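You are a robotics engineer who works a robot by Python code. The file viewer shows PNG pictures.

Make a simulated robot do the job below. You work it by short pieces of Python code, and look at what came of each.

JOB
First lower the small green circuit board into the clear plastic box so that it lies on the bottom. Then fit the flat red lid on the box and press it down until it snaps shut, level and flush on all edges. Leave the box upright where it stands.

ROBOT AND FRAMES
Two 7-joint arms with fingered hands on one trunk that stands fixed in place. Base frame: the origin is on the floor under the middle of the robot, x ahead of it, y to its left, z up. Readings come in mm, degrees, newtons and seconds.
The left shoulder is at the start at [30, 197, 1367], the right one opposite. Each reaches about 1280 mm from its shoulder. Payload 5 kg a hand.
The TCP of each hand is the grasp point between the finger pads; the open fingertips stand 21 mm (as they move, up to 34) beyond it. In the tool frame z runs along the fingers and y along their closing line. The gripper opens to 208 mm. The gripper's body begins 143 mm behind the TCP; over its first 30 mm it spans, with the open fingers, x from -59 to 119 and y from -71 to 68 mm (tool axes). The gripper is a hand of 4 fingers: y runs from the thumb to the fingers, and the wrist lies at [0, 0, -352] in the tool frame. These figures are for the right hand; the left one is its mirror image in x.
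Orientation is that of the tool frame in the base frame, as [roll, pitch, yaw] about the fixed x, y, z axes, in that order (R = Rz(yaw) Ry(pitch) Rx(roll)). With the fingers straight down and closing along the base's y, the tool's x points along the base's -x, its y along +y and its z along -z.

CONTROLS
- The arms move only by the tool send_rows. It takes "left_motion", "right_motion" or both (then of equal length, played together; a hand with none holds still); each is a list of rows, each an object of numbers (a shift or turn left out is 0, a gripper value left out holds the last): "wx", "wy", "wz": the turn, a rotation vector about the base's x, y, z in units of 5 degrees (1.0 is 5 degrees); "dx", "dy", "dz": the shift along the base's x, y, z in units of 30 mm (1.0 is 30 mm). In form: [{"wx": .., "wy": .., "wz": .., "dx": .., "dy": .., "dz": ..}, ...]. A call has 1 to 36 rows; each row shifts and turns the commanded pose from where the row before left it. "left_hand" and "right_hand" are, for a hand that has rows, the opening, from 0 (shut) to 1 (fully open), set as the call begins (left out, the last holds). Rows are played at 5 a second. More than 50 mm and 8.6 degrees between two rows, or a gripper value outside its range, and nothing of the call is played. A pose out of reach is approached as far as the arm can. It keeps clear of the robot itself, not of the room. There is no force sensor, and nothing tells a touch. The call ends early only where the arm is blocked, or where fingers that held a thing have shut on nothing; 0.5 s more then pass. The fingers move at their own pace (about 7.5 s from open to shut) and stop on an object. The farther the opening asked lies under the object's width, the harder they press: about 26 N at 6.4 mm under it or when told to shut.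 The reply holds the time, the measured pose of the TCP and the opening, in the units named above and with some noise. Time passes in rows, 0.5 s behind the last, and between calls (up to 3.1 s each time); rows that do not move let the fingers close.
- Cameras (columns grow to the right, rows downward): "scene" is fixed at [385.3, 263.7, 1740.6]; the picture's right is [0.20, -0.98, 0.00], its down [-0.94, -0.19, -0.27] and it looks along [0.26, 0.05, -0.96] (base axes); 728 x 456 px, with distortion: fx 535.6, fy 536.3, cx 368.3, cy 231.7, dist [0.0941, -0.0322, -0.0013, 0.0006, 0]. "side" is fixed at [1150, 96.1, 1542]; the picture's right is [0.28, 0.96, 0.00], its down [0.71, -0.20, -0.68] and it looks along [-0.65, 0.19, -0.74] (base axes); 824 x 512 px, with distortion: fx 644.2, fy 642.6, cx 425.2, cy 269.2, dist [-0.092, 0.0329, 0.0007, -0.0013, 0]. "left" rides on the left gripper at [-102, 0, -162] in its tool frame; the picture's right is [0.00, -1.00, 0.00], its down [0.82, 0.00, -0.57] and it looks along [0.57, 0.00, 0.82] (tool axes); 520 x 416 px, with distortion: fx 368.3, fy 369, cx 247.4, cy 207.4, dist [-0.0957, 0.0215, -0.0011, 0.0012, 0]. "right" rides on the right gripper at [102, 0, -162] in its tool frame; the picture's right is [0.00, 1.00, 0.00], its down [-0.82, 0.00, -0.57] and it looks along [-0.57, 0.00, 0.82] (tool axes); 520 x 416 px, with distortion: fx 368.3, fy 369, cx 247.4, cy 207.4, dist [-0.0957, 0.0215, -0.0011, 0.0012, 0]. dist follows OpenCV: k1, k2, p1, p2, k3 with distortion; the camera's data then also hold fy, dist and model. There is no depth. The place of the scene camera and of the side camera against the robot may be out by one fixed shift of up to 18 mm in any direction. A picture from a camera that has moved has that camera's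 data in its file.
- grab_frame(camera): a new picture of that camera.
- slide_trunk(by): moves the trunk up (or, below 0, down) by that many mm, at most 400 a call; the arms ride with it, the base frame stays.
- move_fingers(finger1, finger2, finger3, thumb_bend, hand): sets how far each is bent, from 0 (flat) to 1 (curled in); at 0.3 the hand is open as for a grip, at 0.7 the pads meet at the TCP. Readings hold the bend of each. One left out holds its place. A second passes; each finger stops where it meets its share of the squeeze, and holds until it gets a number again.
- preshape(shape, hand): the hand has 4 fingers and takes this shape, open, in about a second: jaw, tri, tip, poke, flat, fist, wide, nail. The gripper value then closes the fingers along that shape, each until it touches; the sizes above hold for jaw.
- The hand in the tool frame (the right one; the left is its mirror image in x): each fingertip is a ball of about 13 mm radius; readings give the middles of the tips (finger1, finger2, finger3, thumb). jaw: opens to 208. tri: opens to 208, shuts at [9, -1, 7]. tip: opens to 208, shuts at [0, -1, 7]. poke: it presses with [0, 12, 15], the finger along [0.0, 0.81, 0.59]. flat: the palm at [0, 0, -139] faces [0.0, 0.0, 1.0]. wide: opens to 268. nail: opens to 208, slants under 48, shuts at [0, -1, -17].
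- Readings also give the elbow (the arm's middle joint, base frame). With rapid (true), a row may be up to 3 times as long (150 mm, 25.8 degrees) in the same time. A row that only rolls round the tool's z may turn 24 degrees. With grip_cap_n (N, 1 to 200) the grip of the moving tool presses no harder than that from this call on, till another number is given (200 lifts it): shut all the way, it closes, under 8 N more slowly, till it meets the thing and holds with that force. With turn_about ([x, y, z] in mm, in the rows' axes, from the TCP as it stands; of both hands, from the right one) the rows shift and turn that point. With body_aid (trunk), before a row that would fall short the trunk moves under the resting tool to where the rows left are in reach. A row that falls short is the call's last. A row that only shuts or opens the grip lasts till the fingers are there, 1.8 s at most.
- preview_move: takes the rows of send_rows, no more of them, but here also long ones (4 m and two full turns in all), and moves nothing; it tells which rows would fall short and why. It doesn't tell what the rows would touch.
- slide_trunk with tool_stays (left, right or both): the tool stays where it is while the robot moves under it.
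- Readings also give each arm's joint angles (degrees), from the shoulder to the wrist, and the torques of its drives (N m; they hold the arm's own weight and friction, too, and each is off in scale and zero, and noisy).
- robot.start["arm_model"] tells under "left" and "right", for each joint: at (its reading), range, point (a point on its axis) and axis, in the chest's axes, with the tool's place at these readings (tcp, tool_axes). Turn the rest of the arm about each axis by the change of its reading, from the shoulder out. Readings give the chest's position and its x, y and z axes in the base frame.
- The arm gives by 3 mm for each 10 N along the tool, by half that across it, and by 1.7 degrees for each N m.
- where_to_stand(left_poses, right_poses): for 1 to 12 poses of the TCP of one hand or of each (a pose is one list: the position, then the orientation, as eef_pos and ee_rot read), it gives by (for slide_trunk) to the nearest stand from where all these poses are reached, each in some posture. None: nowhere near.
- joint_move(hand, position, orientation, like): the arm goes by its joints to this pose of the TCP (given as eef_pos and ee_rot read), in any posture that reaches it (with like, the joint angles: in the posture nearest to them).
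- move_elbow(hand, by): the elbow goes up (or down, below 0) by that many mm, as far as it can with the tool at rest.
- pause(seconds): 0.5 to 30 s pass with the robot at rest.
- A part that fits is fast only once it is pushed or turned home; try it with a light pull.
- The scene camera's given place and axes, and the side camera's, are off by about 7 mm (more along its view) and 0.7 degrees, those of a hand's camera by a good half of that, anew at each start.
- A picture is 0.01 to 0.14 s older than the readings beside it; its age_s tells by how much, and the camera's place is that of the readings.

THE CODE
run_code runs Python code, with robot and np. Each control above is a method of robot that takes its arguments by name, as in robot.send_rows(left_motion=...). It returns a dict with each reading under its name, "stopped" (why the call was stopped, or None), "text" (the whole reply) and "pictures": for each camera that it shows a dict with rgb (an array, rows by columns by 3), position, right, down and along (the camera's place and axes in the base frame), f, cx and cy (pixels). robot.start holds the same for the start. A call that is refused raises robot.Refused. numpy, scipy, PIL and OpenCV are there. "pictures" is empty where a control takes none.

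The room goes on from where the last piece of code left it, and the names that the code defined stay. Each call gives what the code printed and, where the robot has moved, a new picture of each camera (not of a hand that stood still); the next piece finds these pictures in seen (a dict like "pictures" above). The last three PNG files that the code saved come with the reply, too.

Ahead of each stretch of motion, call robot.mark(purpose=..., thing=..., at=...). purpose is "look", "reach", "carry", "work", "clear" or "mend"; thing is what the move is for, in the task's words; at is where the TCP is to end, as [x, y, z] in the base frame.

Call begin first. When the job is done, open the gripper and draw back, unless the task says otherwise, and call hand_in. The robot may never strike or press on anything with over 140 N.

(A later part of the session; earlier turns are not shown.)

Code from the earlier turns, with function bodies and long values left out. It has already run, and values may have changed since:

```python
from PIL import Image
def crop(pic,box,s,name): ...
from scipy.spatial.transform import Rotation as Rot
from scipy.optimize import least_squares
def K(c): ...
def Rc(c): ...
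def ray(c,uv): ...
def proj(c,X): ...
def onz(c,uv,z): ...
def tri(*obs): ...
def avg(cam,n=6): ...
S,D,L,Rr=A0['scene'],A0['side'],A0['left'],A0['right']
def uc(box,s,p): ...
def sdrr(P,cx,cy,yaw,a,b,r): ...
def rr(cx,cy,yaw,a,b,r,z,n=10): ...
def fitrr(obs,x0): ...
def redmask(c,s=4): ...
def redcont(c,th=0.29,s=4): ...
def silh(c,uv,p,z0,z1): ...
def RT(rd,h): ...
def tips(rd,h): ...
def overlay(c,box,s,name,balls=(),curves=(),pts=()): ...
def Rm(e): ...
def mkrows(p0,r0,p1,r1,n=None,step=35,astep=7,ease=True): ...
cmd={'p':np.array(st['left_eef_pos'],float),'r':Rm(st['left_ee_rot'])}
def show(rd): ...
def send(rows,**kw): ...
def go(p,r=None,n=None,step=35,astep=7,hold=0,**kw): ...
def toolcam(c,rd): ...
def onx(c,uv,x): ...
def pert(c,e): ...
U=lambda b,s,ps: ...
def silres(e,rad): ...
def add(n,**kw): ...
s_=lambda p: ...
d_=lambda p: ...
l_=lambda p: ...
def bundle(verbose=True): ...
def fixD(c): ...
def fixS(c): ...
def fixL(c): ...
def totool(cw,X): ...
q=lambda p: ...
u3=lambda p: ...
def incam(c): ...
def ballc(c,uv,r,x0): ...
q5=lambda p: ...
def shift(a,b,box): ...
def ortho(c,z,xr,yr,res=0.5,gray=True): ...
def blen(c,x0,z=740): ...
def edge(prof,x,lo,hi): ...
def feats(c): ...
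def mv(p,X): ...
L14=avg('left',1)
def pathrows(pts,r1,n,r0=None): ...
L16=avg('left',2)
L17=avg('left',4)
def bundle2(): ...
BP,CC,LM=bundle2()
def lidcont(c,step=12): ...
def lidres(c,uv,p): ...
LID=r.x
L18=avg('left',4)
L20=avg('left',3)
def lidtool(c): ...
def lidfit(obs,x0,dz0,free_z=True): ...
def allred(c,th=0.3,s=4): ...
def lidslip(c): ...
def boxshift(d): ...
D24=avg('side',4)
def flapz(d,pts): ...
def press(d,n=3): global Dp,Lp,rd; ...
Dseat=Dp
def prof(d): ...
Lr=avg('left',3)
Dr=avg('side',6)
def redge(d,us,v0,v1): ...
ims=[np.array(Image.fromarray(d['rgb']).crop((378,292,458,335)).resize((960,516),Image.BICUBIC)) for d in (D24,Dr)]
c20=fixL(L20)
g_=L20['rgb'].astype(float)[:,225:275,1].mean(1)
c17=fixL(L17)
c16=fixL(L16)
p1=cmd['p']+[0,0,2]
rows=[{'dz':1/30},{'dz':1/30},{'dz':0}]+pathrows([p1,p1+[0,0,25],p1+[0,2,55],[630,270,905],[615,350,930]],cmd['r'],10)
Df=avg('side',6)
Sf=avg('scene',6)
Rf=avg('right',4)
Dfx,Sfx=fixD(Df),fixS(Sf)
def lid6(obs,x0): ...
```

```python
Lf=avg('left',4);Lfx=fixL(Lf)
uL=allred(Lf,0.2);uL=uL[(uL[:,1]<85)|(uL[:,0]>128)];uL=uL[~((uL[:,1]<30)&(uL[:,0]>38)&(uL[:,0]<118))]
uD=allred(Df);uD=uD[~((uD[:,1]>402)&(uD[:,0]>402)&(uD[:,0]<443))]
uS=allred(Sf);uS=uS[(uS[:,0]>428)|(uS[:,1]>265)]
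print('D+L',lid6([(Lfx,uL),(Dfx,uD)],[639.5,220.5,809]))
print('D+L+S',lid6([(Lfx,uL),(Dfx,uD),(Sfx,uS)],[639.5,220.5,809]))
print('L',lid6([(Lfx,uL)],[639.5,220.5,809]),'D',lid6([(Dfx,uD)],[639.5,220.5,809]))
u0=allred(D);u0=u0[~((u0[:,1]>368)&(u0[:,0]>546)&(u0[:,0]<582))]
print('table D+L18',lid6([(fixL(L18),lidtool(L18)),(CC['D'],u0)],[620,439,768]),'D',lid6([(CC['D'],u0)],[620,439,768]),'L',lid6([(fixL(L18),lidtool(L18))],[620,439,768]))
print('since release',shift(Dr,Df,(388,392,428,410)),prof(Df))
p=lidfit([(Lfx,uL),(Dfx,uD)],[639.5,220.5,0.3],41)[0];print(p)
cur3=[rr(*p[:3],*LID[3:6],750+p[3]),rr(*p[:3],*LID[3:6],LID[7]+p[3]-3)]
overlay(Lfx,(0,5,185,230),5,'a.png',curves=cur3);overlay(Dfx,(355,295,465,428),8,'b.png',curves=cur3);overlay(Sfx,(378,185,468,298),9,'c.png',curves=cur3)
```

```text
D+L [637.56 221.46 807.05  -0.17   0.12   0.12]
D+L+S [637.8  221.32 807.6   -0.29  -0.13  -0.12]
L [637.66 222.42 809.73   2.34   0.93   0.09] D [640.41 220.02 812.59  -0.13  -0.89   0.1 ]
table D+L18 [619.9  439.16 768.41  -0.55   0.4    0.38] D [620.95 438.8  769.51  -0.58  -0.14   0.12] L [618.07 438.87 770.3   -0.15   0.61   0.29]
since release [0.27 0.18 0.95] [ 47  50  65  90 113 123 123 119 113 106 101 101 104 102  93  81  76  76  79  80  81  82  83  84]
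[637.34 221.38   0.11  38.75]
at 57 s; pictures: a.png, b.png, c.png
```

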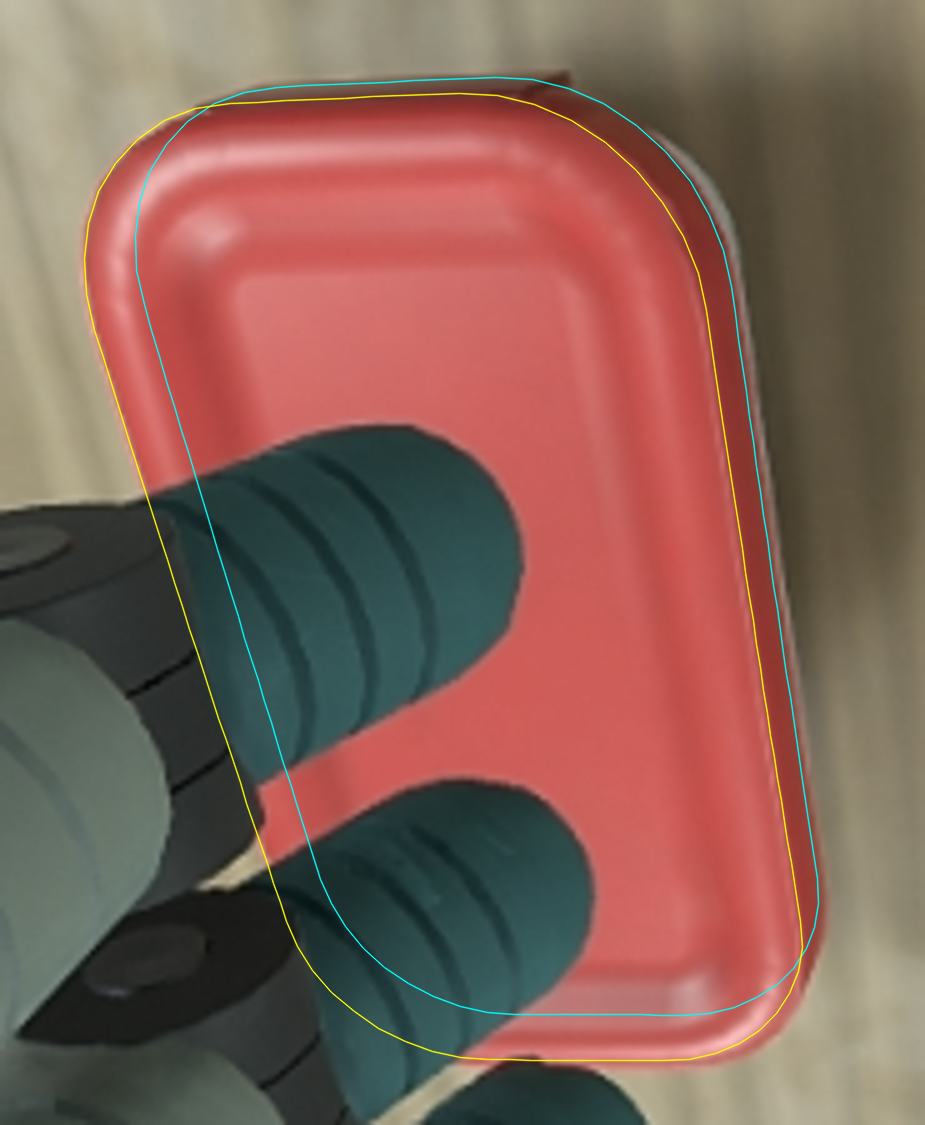

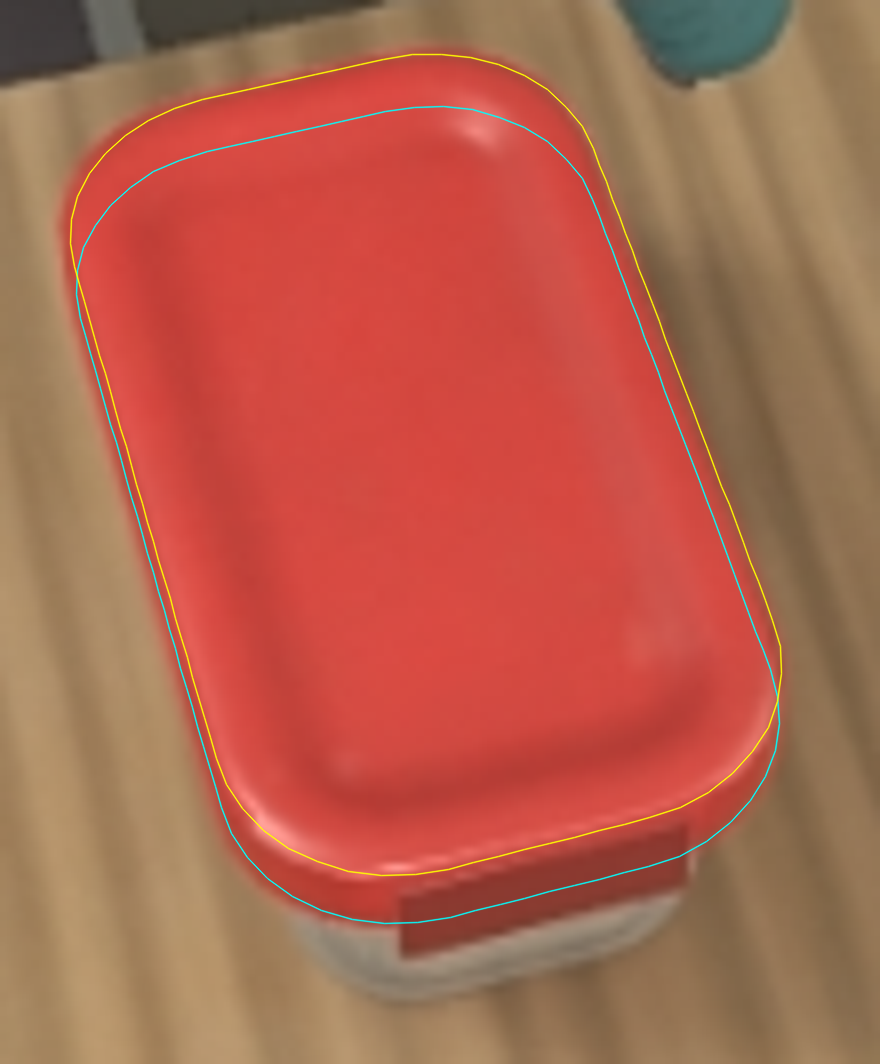

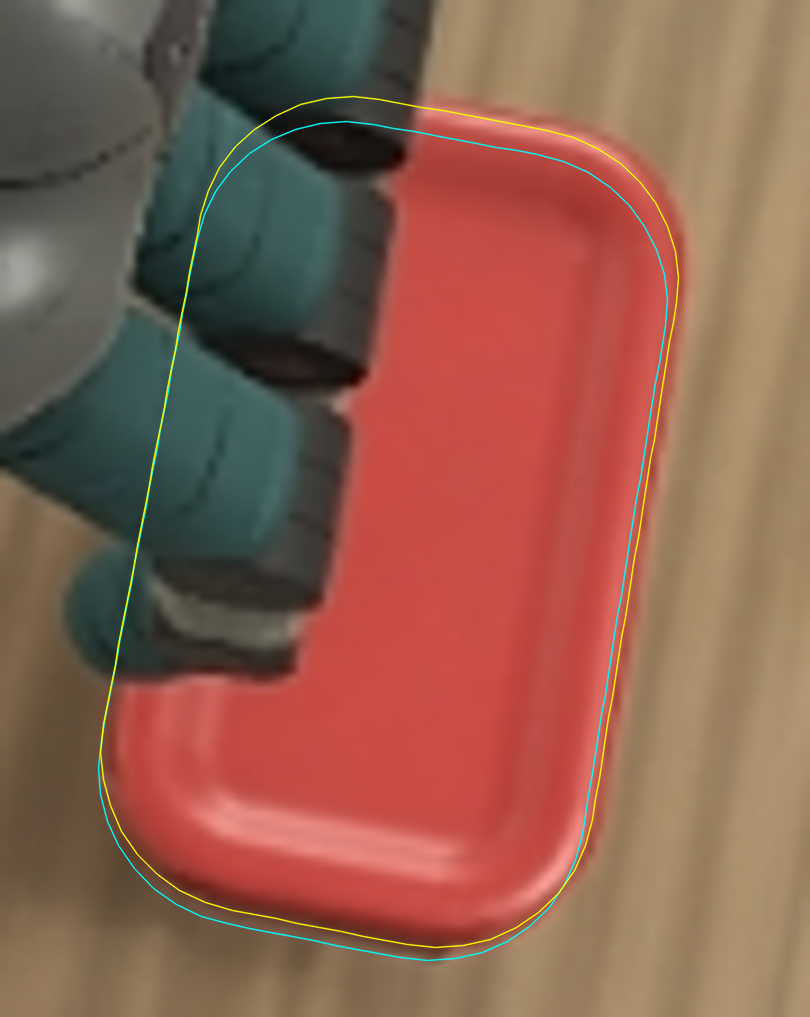

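Request:
hand_in()

```text
Handed in.
```

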